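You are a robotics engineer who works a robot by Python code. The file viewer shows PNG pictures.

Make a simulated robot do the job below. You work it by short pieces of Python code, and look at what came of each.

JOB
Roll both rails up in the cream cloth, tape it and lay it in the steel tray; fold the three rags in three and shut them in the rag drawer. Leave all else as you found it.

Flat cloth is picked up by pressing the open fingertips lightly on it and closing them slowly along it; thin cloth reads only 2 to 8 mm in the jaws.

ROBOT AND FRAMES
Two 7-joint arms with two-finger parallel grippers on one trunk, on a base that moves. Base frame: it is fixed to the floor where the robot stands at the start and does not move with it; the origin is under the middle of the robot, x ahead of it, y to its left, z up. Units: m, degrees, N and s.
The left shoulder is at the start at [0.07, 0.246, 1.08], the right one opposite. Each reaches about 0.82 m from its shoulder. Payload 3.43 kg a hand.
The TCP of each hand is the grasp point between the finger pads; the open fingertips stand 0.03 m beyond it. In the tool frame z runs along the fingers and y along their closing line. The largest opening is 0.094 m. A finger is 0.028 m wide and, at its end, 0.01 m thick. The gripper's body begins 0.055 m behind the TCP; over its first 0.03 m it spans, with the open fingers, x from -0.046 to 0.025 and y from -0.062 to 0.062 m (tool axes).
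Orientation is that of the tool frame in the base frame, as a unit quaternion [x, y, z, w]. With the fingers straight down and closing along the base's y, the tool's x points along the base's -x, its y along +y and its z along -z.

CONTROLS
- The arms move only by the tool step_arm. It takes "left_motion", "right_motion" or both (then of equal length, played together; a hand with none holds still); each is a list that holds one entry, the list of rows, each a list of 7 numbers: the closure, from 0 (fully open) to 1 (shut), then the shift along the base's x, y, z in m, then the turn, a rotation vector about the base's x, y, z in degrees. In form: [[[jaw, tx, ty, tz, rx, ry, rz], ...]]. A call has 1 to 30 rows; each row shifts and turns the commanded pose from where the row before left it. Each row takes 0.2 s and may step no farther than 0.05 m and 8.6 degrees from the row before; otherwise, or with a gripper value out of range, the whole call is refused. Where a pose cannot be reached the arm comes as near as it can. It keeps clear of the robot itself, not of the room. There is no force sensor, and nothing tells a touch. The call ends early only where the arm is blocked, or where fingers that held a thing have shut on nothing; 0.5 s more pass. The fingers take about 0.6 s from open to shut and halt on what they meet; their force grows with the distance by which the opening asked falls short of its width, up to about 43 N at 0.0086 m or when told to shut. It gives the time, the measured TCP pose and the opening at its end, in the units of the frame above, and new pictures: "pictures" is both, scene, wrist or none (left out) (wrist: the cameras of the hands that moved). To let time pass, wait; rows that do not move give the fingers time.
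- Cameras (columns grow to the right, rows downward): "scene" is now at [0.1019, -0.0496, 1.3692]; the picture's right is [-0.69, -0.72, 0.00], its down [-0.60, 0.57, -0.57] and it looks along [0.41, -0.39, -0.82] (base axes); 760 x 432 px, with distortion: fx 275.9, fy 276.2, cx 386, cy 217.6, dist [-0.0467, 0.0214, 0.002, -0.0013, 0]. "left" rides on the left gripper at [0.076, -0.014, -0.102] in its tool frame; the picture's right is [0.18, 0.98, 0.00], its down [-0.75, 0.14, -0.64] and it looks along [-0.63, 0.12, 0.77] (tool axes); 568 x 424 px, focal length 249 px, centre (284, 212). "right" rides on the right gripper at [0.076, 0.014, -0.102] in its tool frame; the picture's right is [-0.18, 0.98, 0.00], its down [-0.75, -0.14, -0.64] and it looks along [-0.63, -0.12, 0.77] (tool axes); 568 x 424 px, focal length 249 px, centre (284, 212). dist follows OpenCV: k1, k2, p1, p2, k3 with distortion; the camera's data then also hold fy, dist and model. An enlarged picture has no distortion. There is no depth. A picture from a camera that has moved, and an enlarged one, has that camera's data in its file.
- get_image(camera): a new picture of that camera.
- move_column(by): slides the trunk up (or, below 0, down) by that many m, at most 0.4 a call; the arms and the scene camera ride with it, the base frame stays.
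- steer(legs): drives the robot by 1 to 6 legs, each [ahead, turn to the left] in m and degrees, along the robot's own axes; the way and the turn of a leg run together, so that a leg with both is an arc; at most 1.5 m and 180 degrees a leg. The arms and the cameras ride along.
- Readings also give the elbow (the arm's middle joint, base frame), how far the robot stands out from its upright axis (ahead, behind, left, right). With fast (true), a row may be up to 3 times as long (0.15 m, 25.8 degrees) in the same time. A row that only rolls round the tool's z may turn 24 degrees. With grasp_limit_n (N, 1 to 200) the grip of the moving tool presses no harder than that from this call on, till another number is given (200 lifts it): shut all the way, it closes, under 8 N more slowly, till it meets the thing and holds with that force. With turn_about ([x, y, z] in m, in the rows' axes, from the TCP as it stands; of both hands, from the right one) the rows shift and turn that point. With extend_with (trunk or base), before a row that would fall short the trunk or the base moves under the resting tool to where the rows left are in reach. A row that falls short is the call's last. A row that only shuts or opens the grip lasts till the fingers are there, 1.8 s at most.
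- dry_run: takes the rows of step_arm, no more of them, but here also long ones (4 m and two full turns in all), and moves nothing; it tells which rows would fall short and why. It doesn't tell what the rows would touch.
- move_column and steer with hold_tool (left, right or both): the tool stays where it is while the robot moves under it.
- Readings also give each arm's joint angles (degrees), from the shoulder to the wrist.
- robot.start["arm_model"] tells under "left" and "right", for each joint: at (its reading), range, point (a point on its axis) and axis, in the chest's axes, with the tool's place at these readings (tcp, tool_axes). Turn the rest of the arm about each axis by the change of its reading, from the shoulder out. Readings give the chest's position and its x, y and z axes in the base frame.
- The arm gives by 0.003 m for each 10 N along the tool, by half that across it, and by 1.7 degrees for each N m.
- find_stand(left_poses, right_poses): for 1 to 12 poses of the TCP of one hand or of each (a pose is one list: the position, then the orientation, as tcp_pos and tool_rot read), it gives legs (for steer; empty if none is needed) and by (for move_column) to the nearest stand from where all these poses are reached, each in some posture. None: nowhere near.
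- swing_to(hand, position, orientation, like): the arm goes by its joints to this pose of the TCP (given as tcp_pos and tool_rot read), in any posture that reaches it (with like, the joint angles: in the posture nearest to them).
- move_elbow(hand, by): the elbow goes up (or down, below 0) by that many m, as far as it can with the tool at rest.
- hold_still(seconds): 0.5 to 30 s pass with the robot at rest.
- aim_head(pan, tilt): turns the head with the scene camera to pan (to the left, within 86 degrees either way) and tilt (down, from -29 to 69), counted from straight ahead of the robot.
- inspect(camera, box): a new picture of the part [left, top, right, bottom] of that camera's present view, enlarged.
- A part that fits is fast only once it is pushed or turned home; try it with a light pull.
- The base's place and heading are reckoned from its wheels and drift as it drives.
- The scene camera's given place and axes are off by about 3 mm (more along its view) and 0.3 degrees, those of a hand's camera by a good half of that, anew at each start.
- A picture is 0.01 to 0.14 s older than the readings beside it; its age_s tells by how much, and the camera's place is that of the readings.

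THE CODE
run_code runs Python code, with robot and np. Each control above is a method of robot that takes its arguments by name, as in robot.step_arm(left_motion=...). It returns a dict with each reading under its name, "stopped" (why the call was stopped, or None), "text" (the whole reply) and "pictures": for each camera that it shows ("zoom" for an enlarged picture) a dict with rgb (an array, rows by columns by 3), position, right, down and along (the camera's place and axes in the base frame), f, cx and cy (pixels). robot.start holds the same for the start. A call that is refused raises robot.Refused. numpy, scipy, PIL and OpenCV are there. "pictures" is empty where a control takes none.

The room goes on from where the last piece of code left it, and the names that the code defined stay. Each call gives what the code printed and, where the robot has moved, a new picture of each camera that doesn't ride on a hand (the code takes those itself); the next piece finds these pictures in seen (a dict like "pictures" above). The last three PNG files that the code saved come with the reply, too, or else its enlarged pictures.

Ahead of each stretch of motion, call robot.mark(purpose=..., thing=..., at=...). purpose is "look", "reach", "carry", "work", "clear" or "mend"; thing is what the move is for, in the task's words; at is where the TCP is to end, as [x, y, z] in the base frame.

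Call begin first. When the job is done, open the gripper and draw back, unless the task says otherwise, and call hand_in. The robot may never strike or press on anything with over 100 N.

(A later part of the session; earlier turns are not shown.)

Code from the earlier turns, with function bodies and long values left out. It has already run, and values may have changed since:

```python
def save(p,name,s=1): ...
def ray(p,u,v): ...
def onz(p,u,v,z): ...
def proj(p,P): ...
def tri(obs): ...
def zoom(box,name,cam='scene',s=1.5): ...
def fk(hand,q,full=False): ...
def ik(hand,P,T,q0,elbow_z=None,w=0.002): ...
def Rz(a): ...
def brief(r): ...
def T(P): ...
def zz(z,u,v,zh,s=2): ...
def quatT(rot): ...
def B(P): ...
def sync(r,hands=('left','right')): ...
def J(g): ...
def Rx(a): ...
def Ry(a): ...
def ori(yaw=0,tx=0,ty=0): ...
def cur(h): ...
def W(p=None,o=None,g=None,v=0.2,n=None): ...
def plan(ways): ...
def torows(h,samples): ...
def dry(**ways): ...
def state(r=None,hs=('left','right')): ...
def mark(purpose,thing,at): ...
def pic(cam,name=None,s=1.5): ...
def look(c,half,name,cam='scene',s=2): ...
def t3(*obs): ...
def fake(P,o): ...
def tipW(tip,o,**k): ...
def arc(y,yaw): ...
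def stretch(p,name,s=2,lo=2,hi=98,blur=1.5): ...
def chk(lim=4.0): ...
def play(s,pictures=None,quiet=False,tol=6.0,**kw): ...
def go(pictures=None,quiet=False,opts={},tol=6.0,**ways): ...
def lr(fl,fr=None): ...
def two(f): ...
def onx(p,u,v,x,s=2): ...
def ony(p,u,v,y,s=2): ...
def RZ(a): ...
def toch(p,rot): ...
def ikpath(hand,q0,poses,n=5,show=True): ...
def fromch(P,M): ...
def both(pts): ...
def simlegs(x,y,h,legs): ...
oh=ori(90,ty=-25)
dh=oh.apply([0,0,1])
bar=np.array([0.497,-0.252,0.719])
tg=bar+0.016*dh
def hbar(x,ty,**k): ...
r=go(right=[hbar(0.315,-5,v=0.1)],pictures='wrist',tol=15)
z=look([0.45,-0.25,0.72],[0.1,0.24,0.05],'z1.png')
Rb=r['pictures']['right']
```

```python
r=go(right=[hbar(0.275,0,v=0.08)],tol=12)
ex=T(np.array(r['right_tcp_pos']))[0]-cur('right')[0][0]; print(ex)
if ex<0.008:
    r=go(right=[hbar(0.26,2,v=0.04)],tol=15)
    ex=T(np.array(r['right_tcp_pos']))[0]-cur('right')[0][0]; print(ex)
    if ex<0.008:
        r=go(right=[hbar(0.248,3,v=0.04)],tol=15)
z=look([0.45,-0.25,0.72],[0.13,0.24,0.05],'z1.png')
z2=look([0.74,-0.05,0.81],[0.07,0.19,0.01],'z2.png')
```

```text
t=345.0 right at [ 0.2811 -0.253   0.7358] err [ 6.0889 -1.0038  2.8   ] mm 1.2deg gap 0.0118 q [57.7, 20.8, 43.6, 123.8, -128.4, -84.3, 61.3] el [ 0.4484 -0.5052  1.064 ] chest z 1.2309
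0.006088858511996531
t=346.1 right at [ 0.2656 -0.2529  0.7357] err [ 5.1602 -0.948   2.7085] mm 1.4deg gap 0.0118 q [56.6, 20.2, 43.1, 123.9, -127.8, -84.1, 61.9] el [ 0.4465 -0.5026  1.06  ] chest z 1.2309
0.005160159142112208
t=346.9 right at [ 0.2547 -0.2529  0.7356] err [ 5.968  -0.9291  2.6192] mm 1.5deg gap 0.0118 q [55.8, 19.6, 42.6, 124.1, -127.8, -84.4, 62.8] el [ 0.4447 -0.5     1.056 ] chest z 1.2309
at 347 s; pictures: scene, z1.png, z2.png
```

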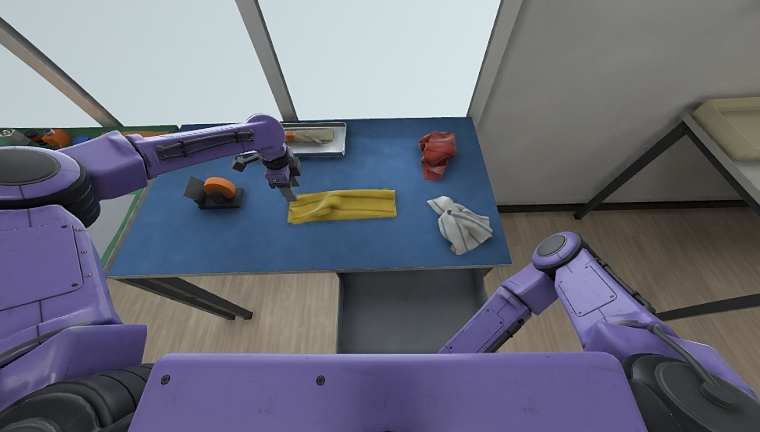

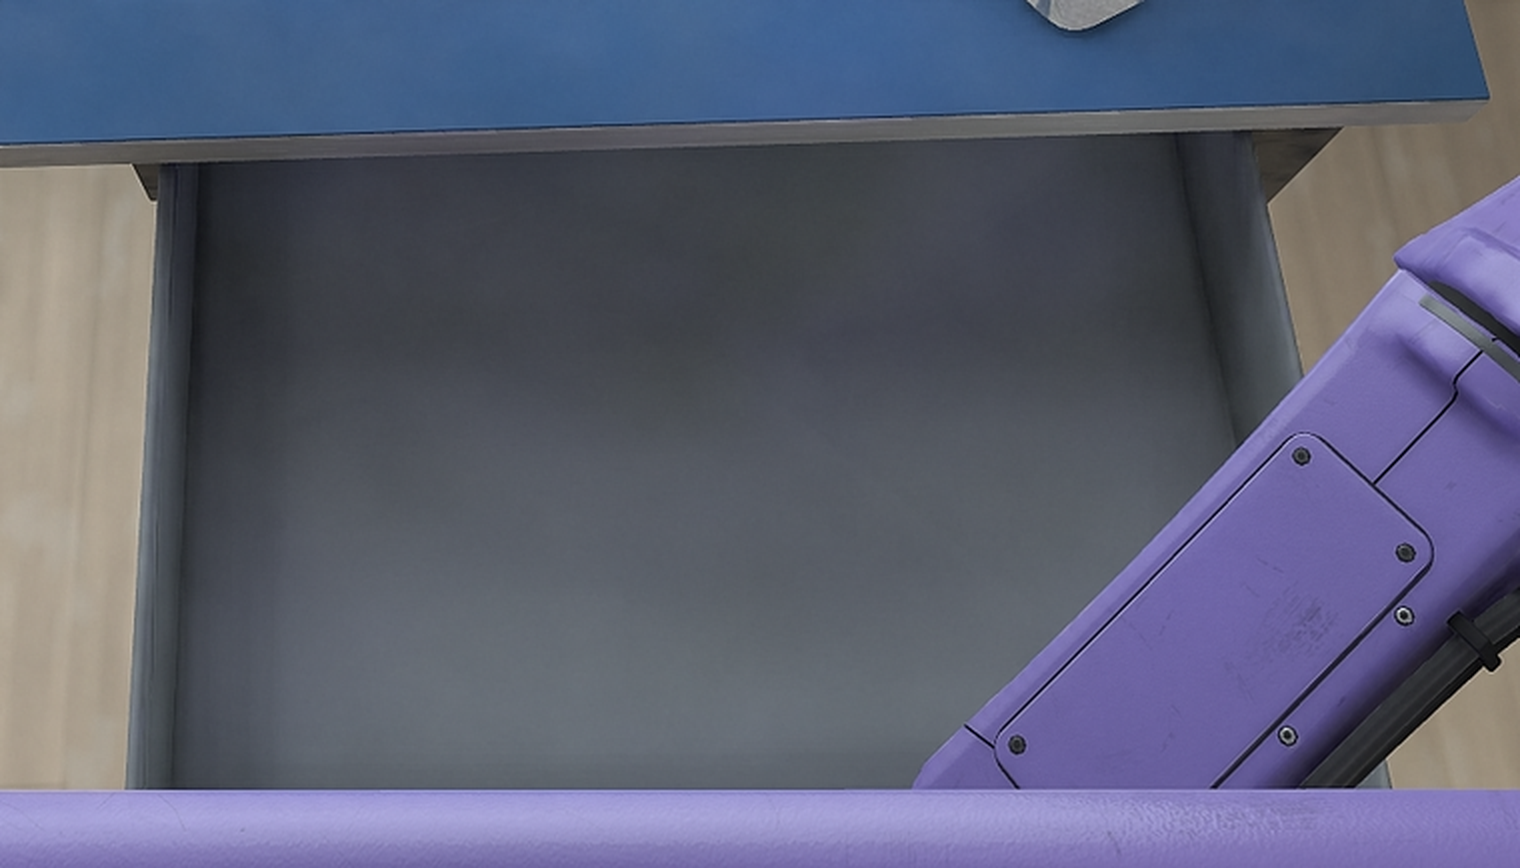

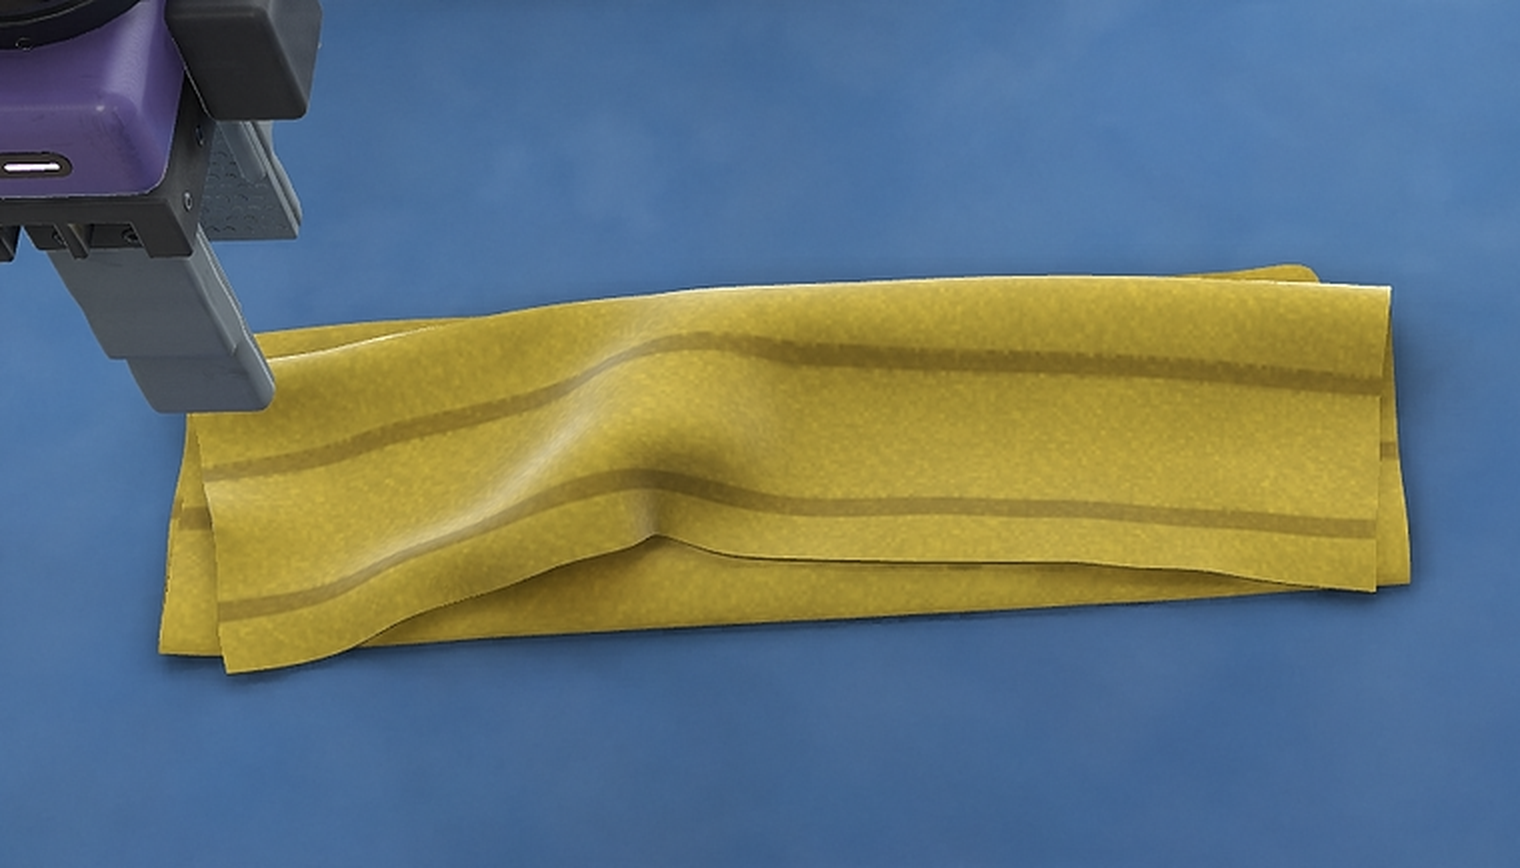

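```python
print([np.round(zz(z2,u,v,0.806),3) for u,v in ((1391,287),(1410,583),(1375,591),(160,654),(228,672),(195,412))])
o0=ori(90,ty=3)
wr=[hbar(0.254,3,g=0.028,n=3),tipW([0.262,-0.25,0.76],ori(90,ty=3),n=2),tipW([0.30,-0.24,0.797],ori(90,ty=8),n=2),tipW([0.50,-0.215,0.845],ori(90,ty=5),v=0.25),tipW([0.745,-0.182,0.85],ori(93),g=0.045,v=0.25)]
print(dry(right=wr))
```

```text
[array([ 0.788, -0.213,  0.806]), array([ 0.694, -0.214,  0.806]), array([ 0.692, -0.204,  0.806]), array([0.683, 0.108, 0.806]), array([0.677, 0.089, 0.806]), array([0.757, 0.109, 0.806])]
dry 18 rows: every row is in reach
None
at 347 s; pictures: scene
```

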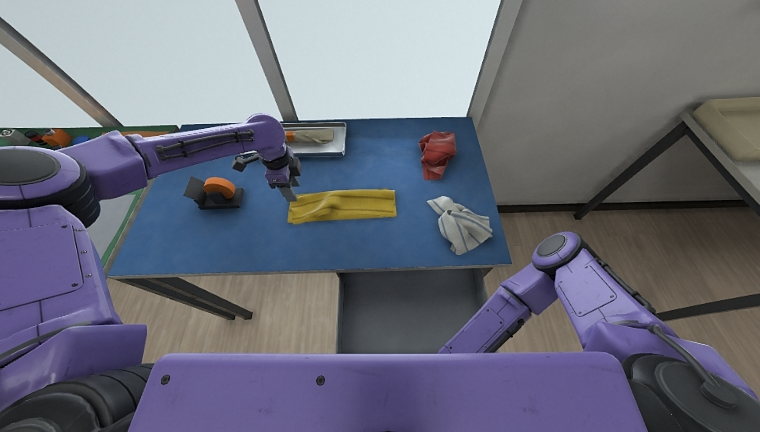

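```python
wr=[hbar(0.254,3,g=0.028,n=3),tipW([0.256,-0.25,0.784],ori(90,ty=6),n=3),tipW([0.30,-0.24,0.805],ori(90,ty=8),n=2),tipW([0.50,-0.215,0.845],ori(90,ty=5),v=0.25),tipW([0.742,-0.186,0.85],ori(91),g=0.045,v=0.25)]
print(dry(right=wr))
mark('clear','rag drawer handle',[0.256,-0.25,0.814])
r=go(right=wr[:2],quiet=True)
mark('reach','folded yellow rag',[0.742,-0.186,0.88])
r=go(right=wr[2:],pictures='wrist')
Rb=r['pictures']['right']; save(Rb,'rb.png',2)
Lb=pic('left','lb.png',s=2)
```

```text
dry 19 rows: every row is in reach
None
t=354.1 right at [ 0.7418 -0.1873  0.8805] err [-0.1615 -1.3456  0.5   ] mm 0.4deg gap 0.0447 q [55.4, -1.2, 123.7, 53.5, -100.5, -112.9, -13.0] el [ 0.4765 -0.3917  1.08  ] chest z 1.2301
at 354 s; pictures: scene, rb.png, lb.png
```

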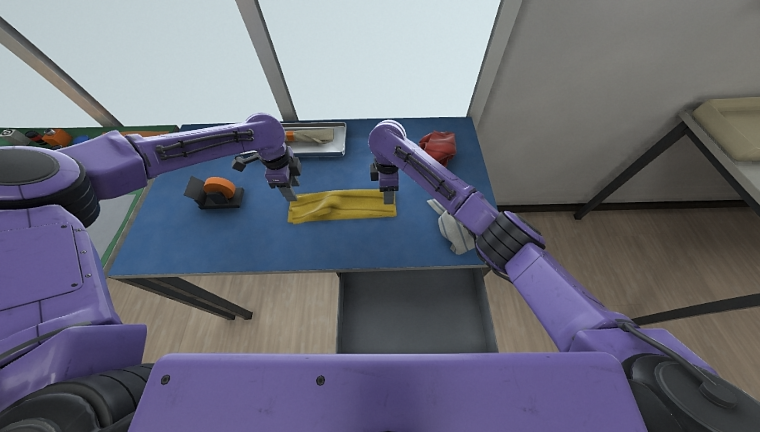

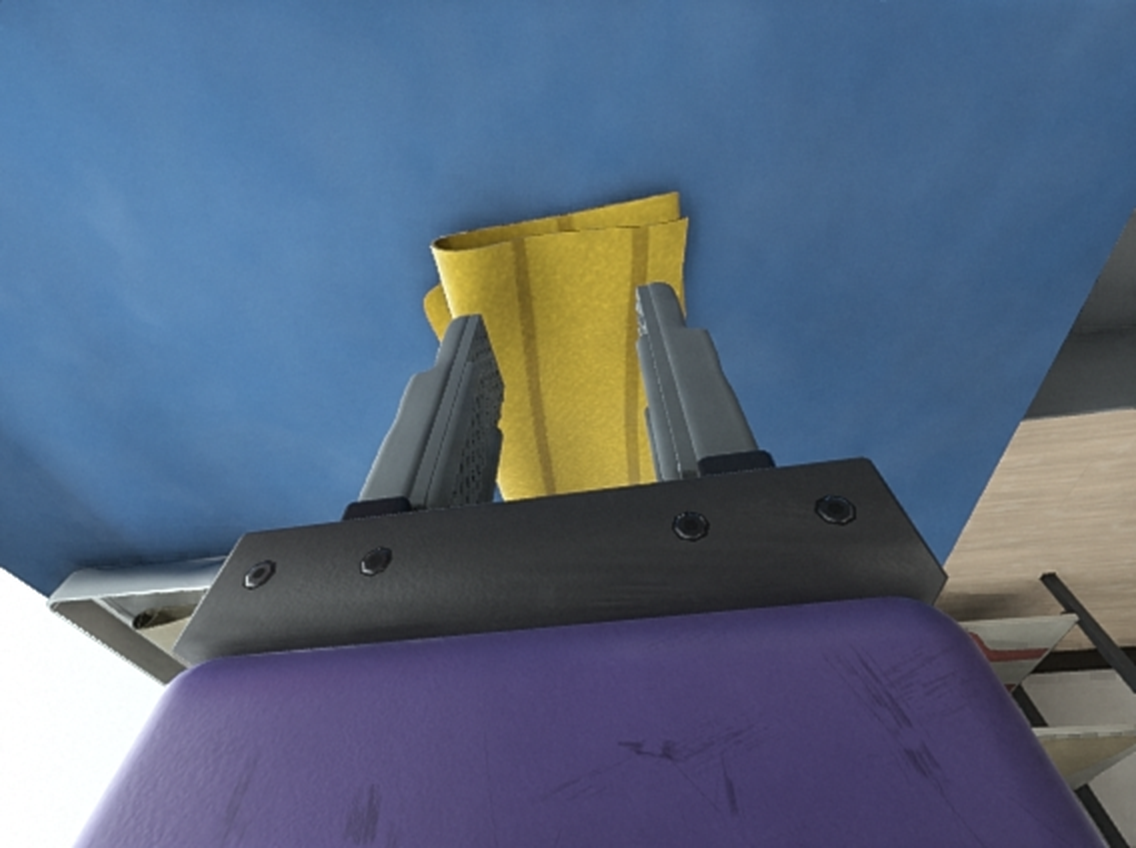

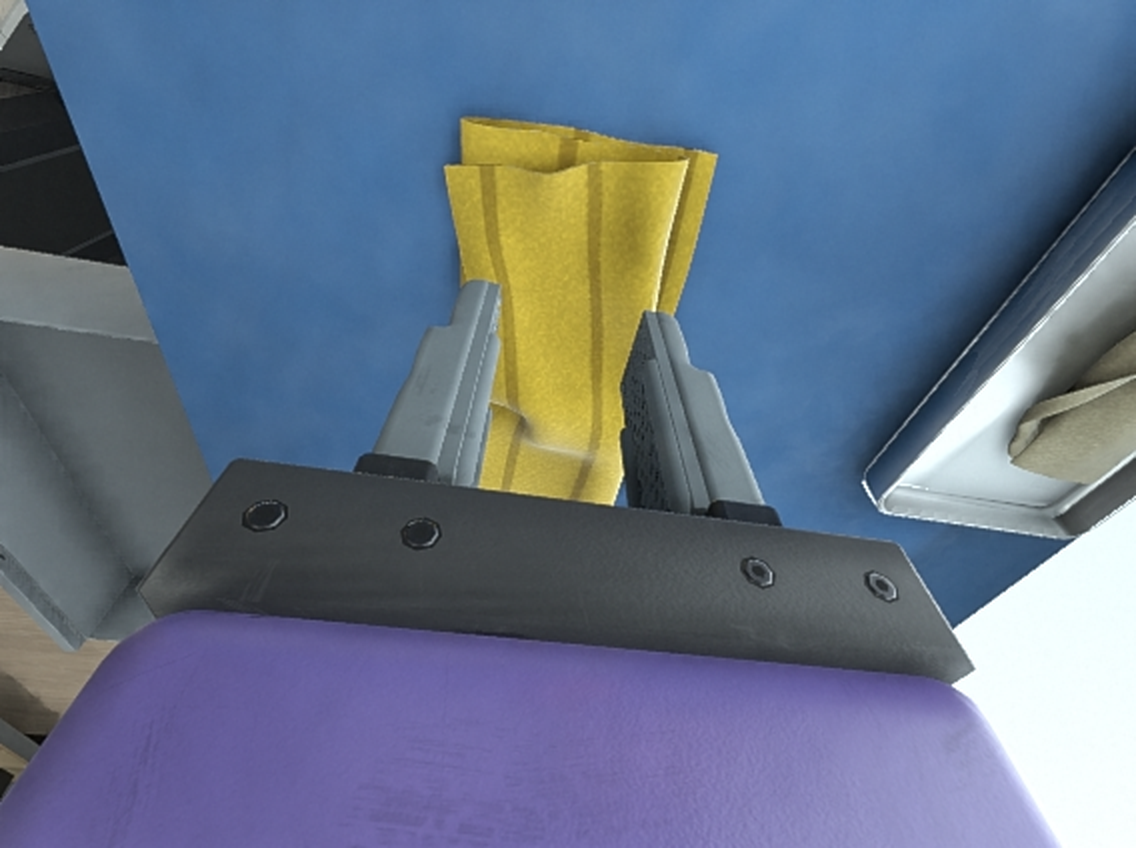

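```python
print('L',[np.round(zz(Lb,u,v,0.805),3) for u,v in ((462,118),(717,155),(445,167),(688,160))])
print('R',[np.round(zz(Rb,u,v,0.805),3) for u,v in ((678,192),(432,243),(688,218))])
pl=np.array([0.729,0.072]); pr=np.array([0.744,-0.183]); oL=ori(-88); oR=ori(92)
def two(zt,g=None,n=None,v=0.2,dl=(0,0),dr=(0,0)):
    return (tipW([*(pl+dl),zt],oL,g=g,n=n,v=v),tipW([*(pr+dr),zt],oR,g=g,n=n,v=v))
def go2(*pairs,**k): return go(left=[p[0] for p in pairs],right=[p[1] for p in pairs],**k)
mark('reach','folded yellow rag',[*pl,0.832])
r=go2(two(0.82,g=0.045,n=3),two(0.8025,n=2),pictures='wrist')
save(r['pictures']['left'],'lb.png',2);save(r['pictures']['right'],'rb.png',2)
```

```text
L [array([0.686, 0.115, 0.805]), array([0.786, 0.12 , 0.805]), array([0.68 , 0.097, 0.805]), array([0.775, 0.117, 0.805])]
R [array([ 0.702, -0.211,  0.805]), array([ 0.789, -0.208,  0.805]), array([ 0.699, -0.202,  0.805])]
t=355.8 left at [0.728  0.0729 0.8341] err [-0.9773  0.8891  1.6   ] mm 0.2deg gap 0.0447 q [89.7, 36.8, 54.2, 76.6, -63.1, -64.4, -31.7] el [0.4939 0.2241 1.212 ] chest z 1.2303
t=355.8 right at [ 0.7432 -0.1832  0.834 ] err [-0.776  -0.1874  1.5   ] mm 0.3deg gap 0.0445 q [55.5, -4.3, 119.5, 43.5, -104.5, -101.3, -21.6] el [ 0.4737 -0.3748  1.08  ] chest z 1.2303
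at 356 s; pictures: scene, lb.png, rb.png
```

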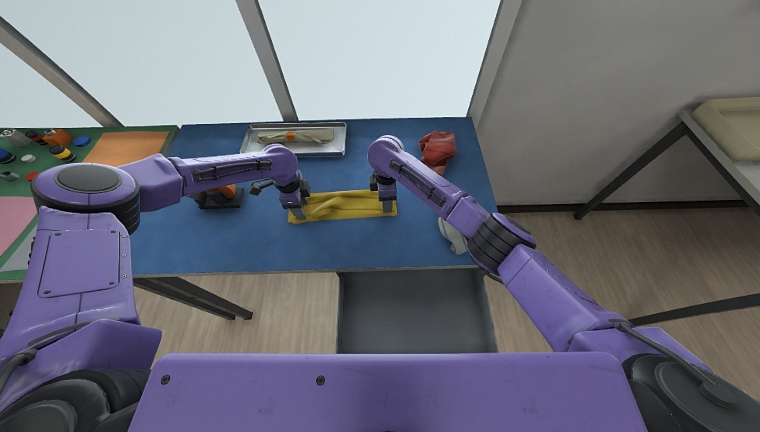

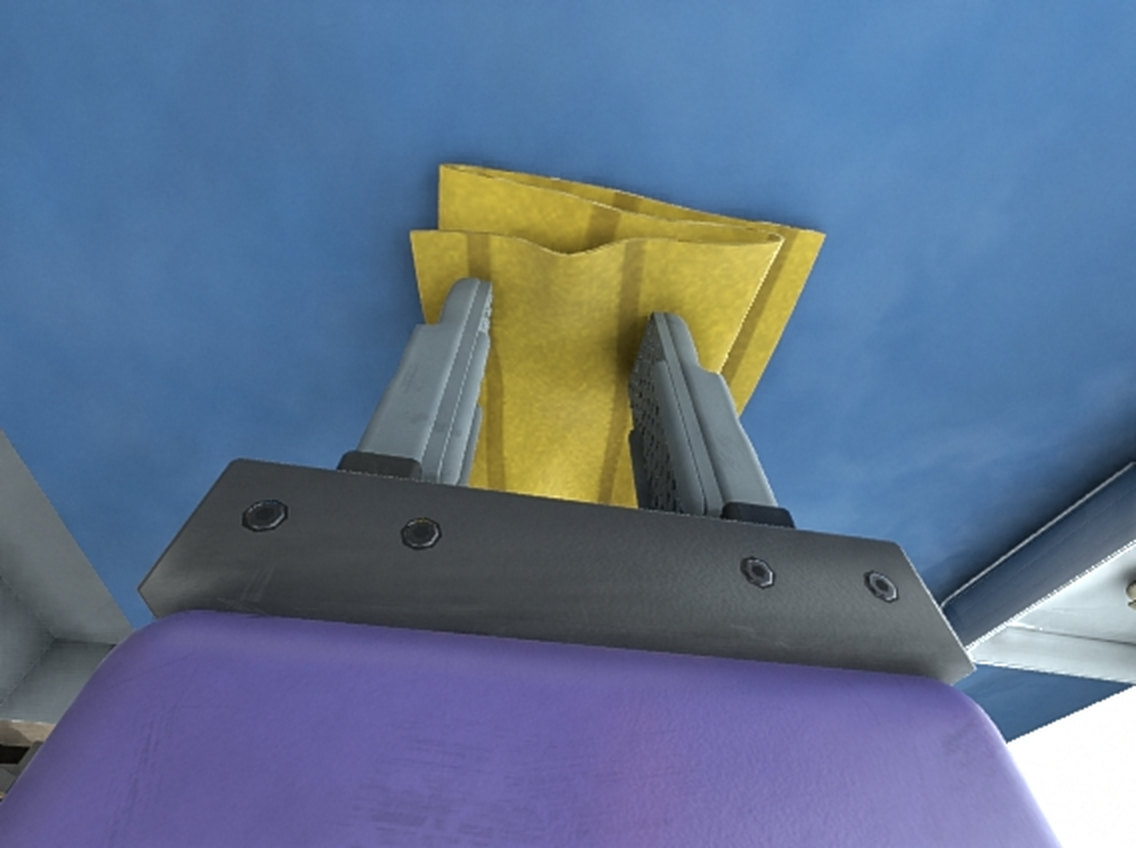

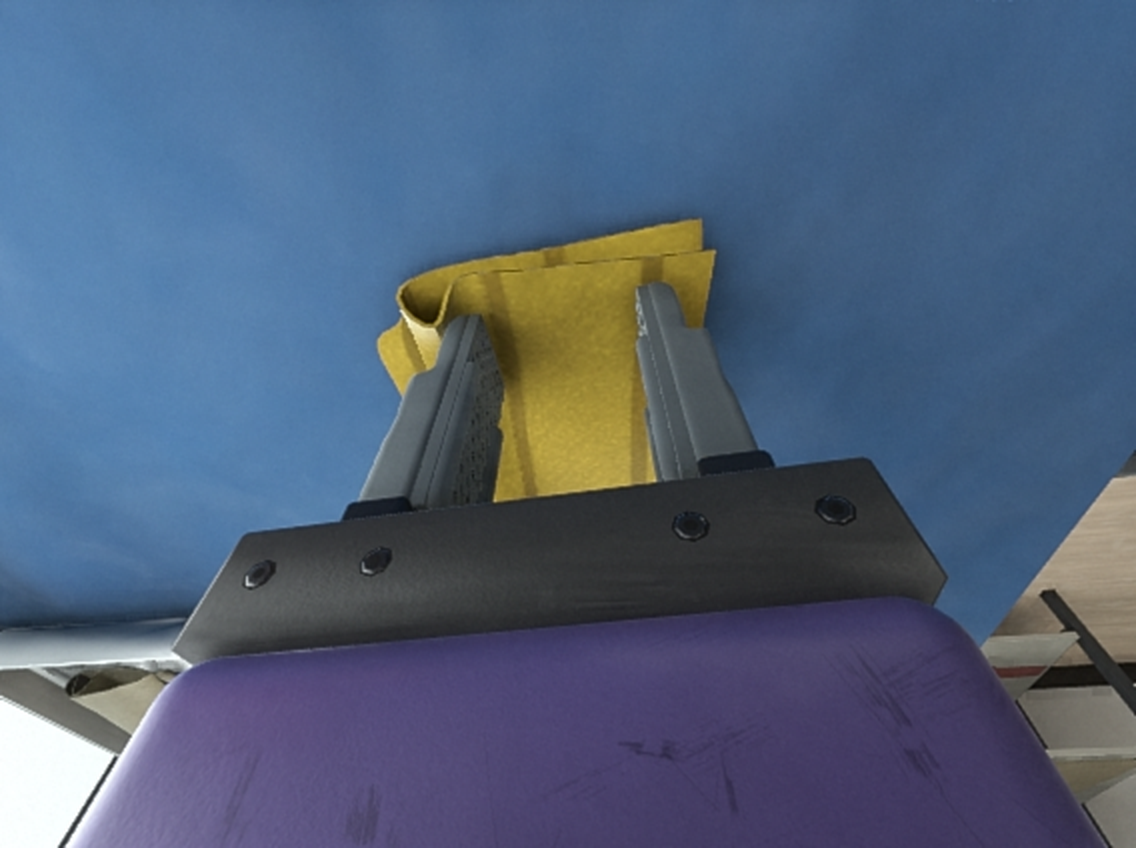

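```python
mark('work','folded yellow rag, pinch',[*pl,0.832])
r=go2(two(0.8012,g=0.035,n=2),two(0.801,g=0.0,n=6,dl=(0,0.001),dr=(0,-0.001)),two(0.802,g=0.0,n=1,dl=(0,0.001),dr=(0,-0.001)),pictures='wrist',opts=dict(grasp_limit_n=25))
save(r['pictures']['left'],'la.png',2)
mark('carry','folded yellow rag',[*pl,0.87])
r=go2(two(0.84,n=4,dl=(0,0.001),dr=(0,-0.001)),pictures='wrist')
save(r['pictures']['left'],'lb.png',2);save(r['pictures']['right'],'rb.png',2)
z2=look([0.74,-0.05,0.83],[0.07,0.2,0.03],'z2.png')
```

```text
t=359.4 left at [0.7278 0.0737 0.8339] err [-1.2025  0.6567  1.9   ] mm 0.5deg gap 0.0025 q [89.6, 36.9, 54.1, 76.6, -63.0, -64.2, -32.4] el [0.4939 0.2241 1.212 ] chest z 1.2308
t=359.4 right at [ 0.7435 -0.1846  0.8333] err [-0.4778 -0.559   1.3   ] mm 0.4deg gap 0.0023 q [54.8, -4.8, 121.4, 43.1, -106.1, -101.9, -22.1] el [ 0.4722 -0.3732  1.078 ] chest z 1.2308
t=361.4 left at [0.7285 0.0734 0.8707] err [-0.5142  0.4418  0.7   ] mm 0.5deg gap 0.0025 q [94.5, 39.5, 54.7, 81.1, -61.2, -68.8, -29.9] el [0.4883 0.236  1.23  ] chest z 1.2289
t=361.4 right at [ 0.7436 -0.1853  0.8713] err [-0.3767 -1.2588  1.3   ] mm 0.4deg gap 0.0023 q [56.2, -1.8, 121.9, 51.0, -100.5, -110.2, -15.5] el [ 0.4776 -0.3883  1.082 ] chest z 1.2289
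at 362 s; pictures: scene, lb.png, rb.png, z2.png
```

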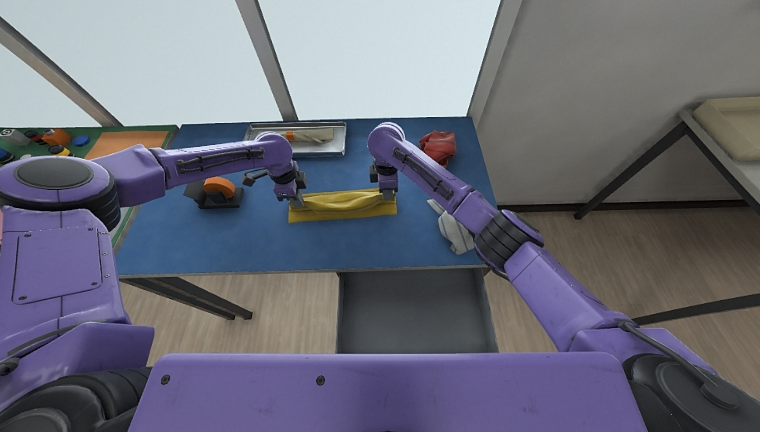

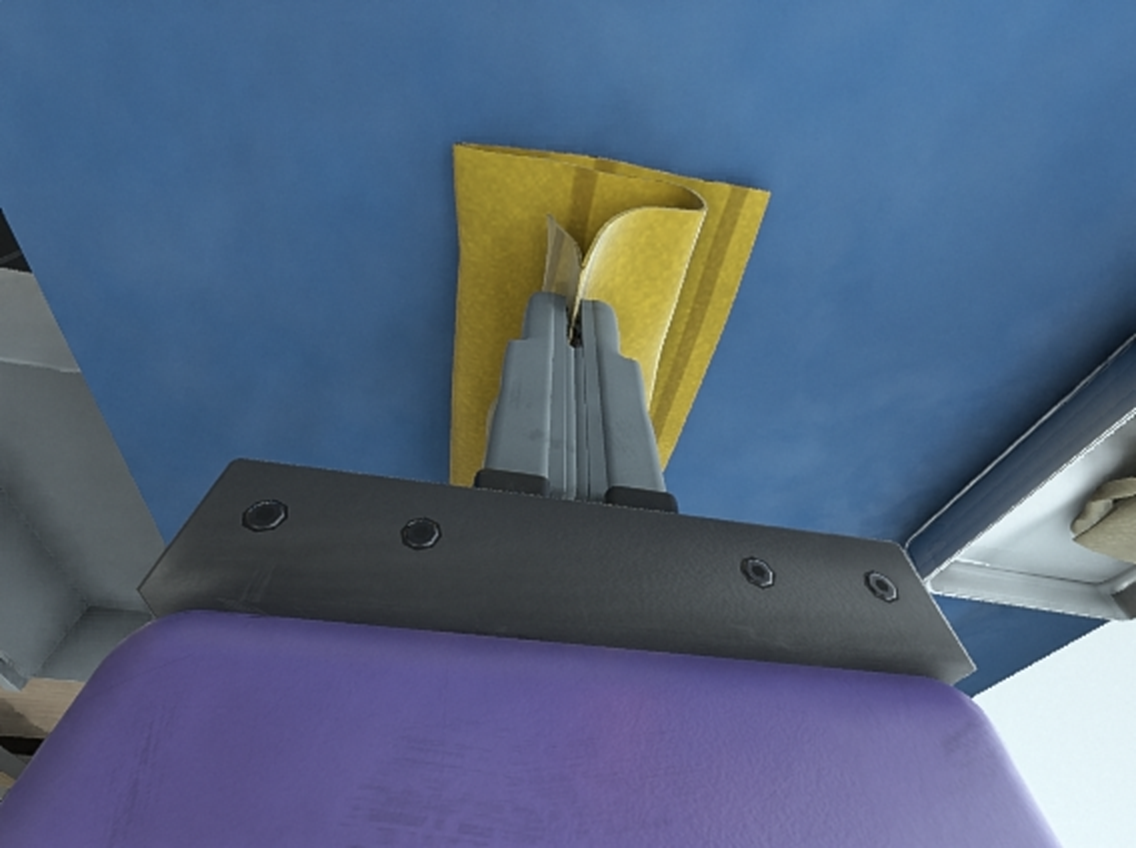

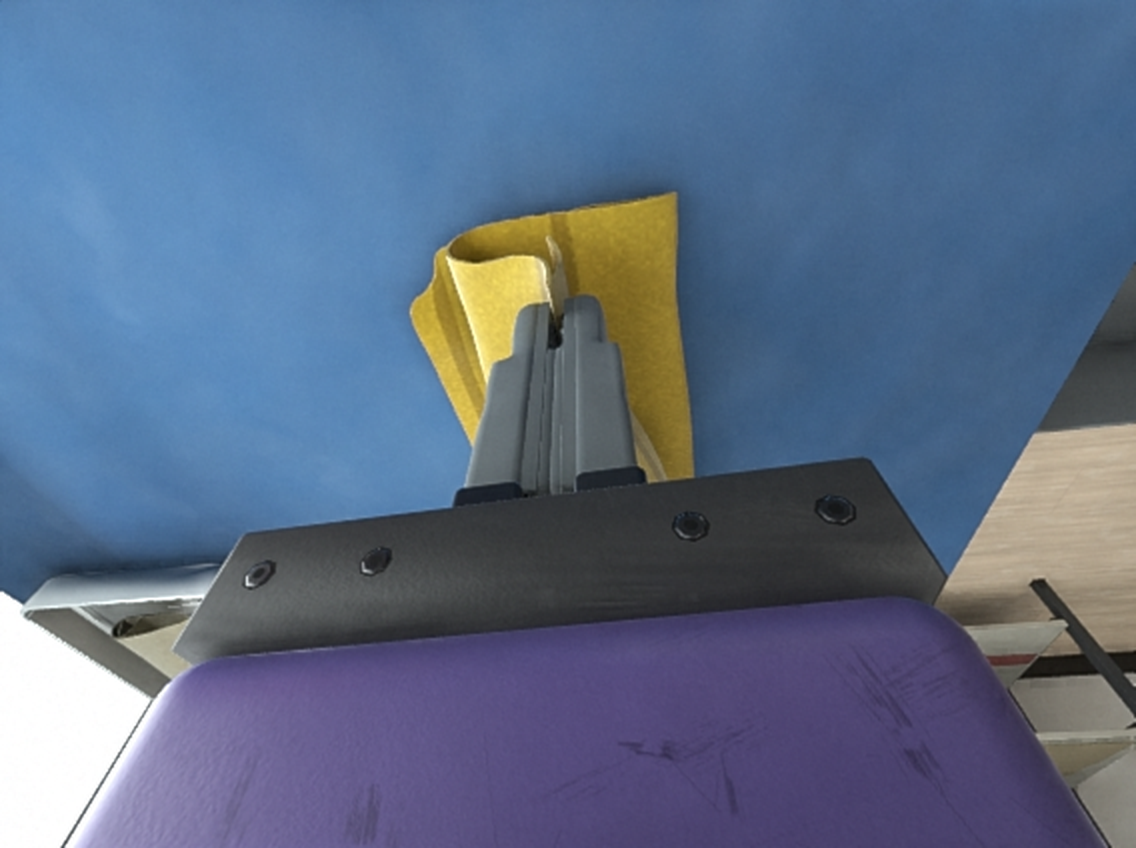

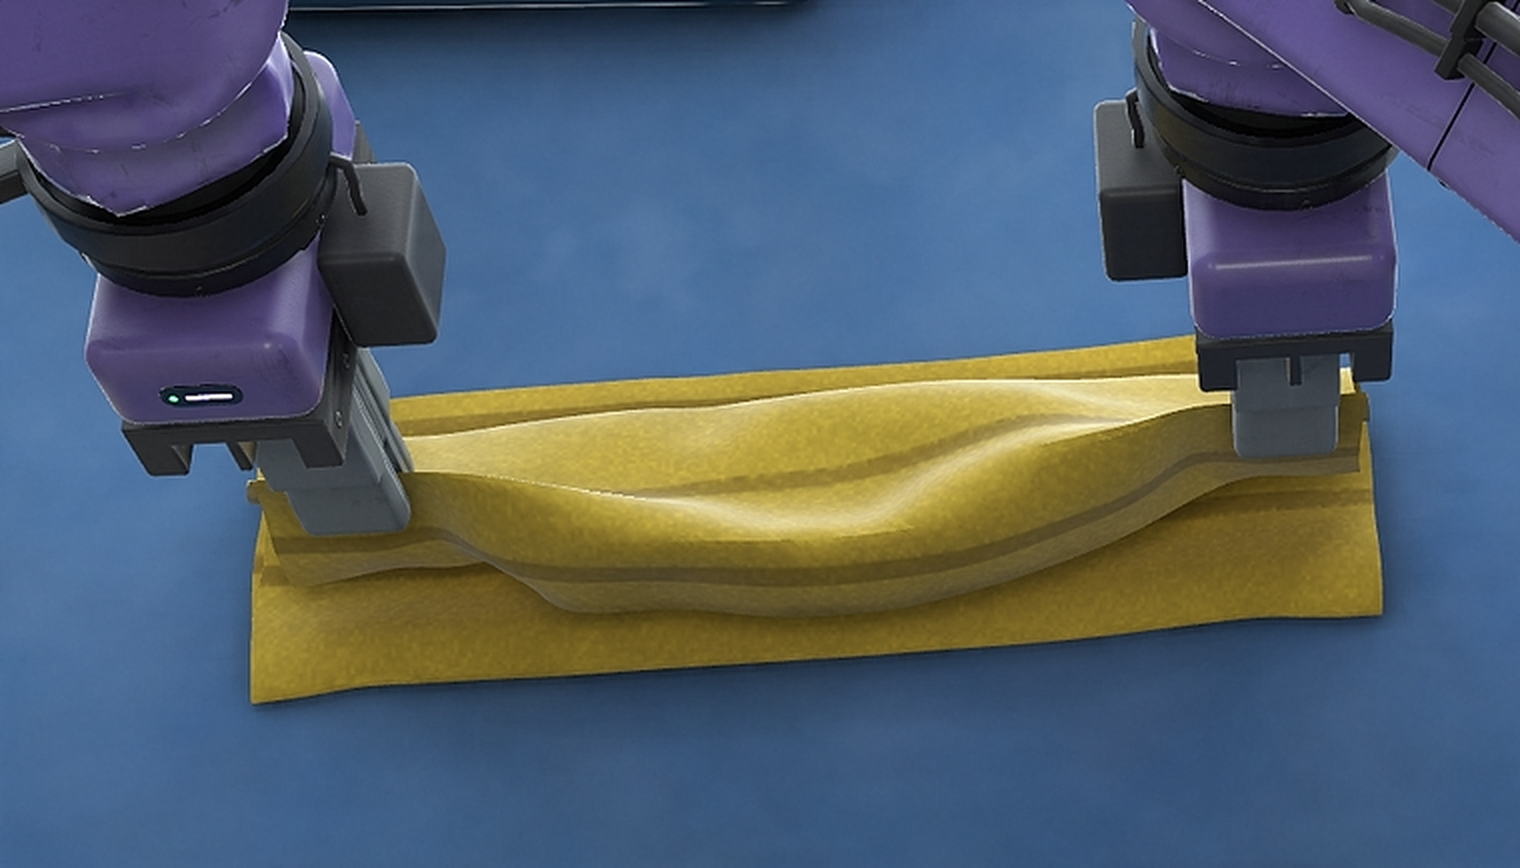

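```python
a=0.019
ps=[two(0.835,n=1,dl=(0,0.003),dr=(0,-0.003)),two(0.812,n=3,dl=(a,0.004),dr=(a,-0.004)),two(0.8035,n=2,dl=(a,0.004),dr=(a,-0.004))]
print(dry(left=[p[0] for p in ps],right=[p[1] for p in ps]))
mark('mend','folded yellow rag, top layer laid back',[pl[0]+a,pl[1],0.833])
r=go2(*ps,pictures='wrist')
save(r['pictures']['left'],'lb.png',2);save(r['pictures']['right'],'rb.png',2)
z2=look([0.74,-0.05,0.83],[0.07,0.2,0.03],'z2.png')
```

```text
dry 6 rows: every row is in reach
None
t=363.2 left at [0.7469 0.0758 0.8345] err [-1.1379 -0.1894  1.    ] mm 0.5deg gap 0.0025 q [88.2, 34.5, 55.4, 70.6, -60.1, -65.7, -35.6] el [0.5001 0.2134 1.206 ] chest z 1.2307
t=363.2 right at [ 0.7625 -0.1881  0.8344] err [-0.5243 -1.0653  0.9   ] mm 0.4deg gap 0.0023 q [59.1, -9.0, 121.4, 31.6, -106.4, -97.2, -28.6] el [ 0.4796 -0.3522  1.099 ] chest z 1.2307
at 363 s; pictures: scene, lb.png, rb.png, z2.png
```

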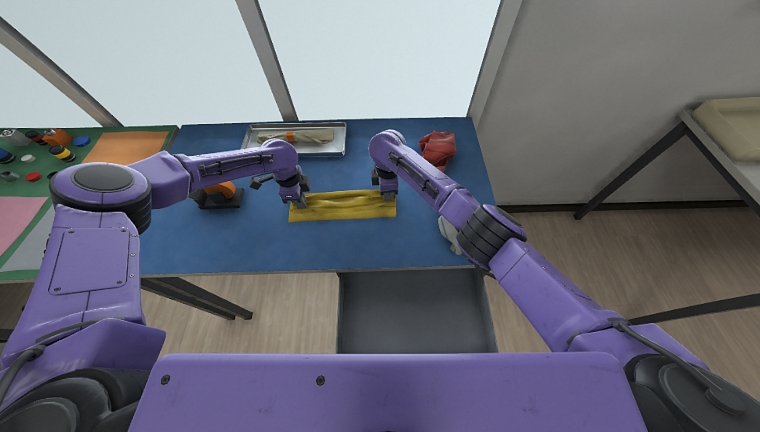

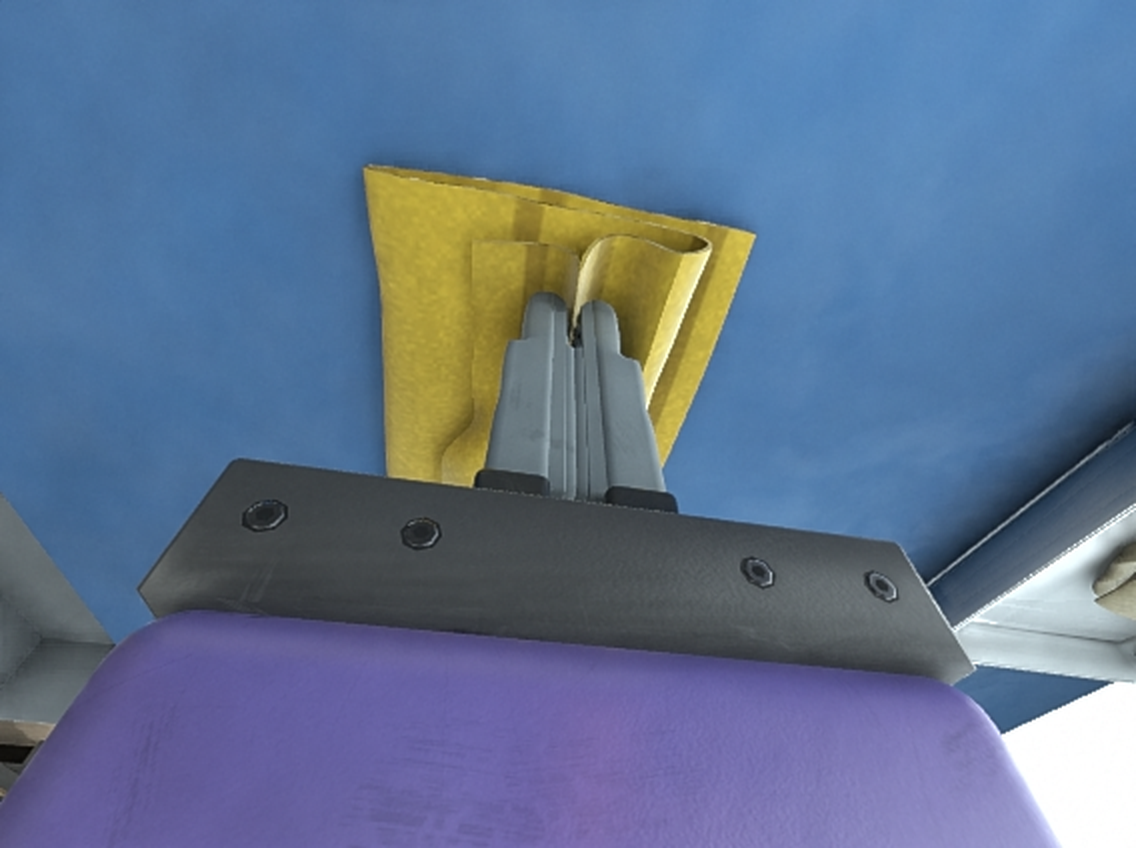

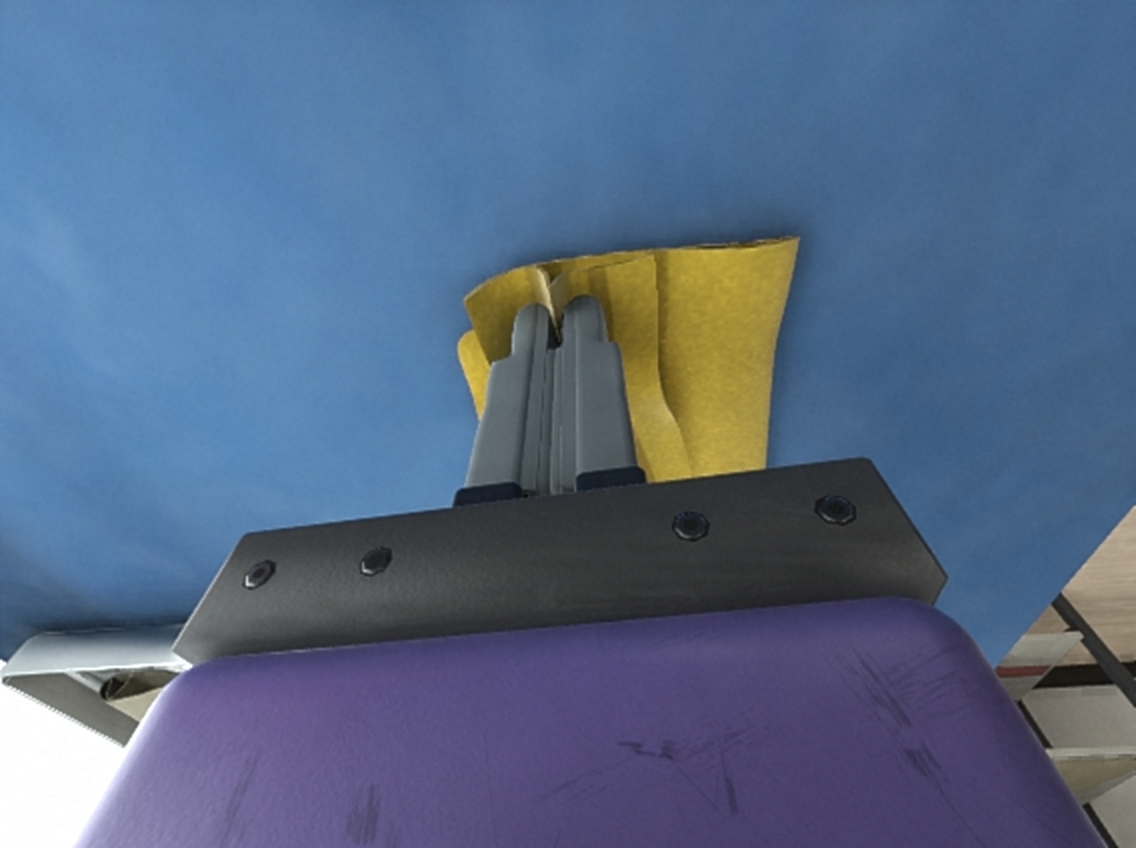

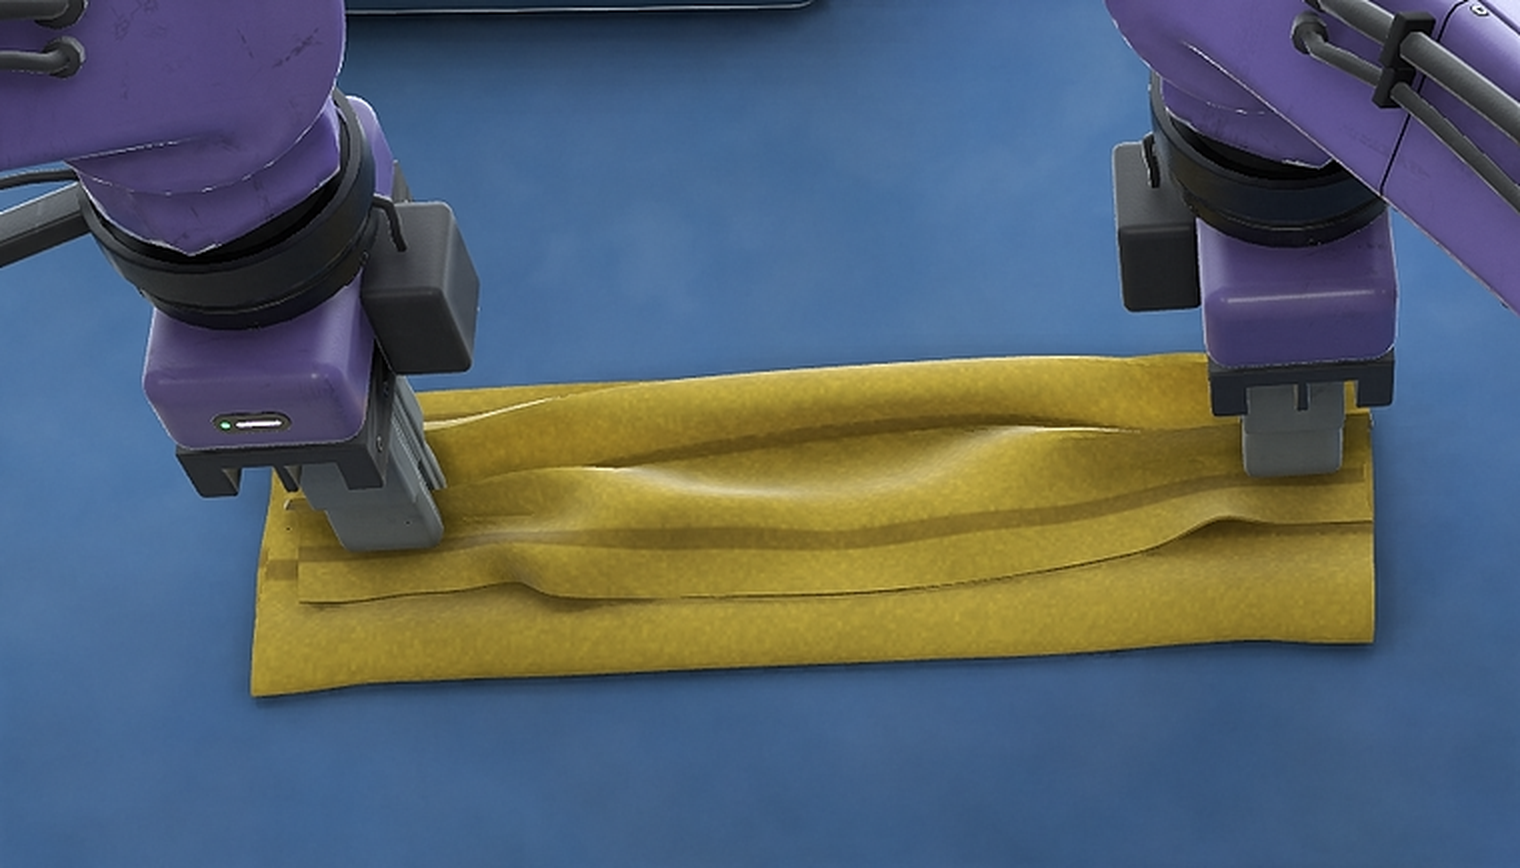

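```python
r=go2(two(0.803,g=0.042,n=7,dl=(a-0.017,0.004),dr=(a-0.018,-0.004)),two(0.825,n=2,dl=(a-0.022,0.004),dr=(a-0.023,-0.004)),pictures='wrist')
Lb=r['pictures']['left'];Rb=r['pictures']['right']
save(Lb,'lb.png',2);save(Rb,'rb.png',2)
z2=look([0.74,-0.05,0.82],[0.07,0.2,0.03],'z2.png')
```

```text
t=365.6 left at [0.7247 0.0759 0.8554] err [-1.35   -0.1402  0.4   ] mm 0.3deg gap 0.0422 q [92.6, 39.3, 54.3, 80.6, -63.1, -66.5, -30.1] el [0.4886 0.235  1.224 ] chest z 1.2308
t=365.6 right at [ 0.7392 -0.1891  0.8558] err [-0.7868 -2.0537  0.8   ] mm 0.4deg gap 0.0422 q [56.1, -0.2, 117.9, 51.3, -99.6, -106.1, -16.4] el [ 0.4764 -0.3949  1.081 ] chest z 1.2308
at 366 s; pictures: scene, lb.png, rb.png, z2.png
```

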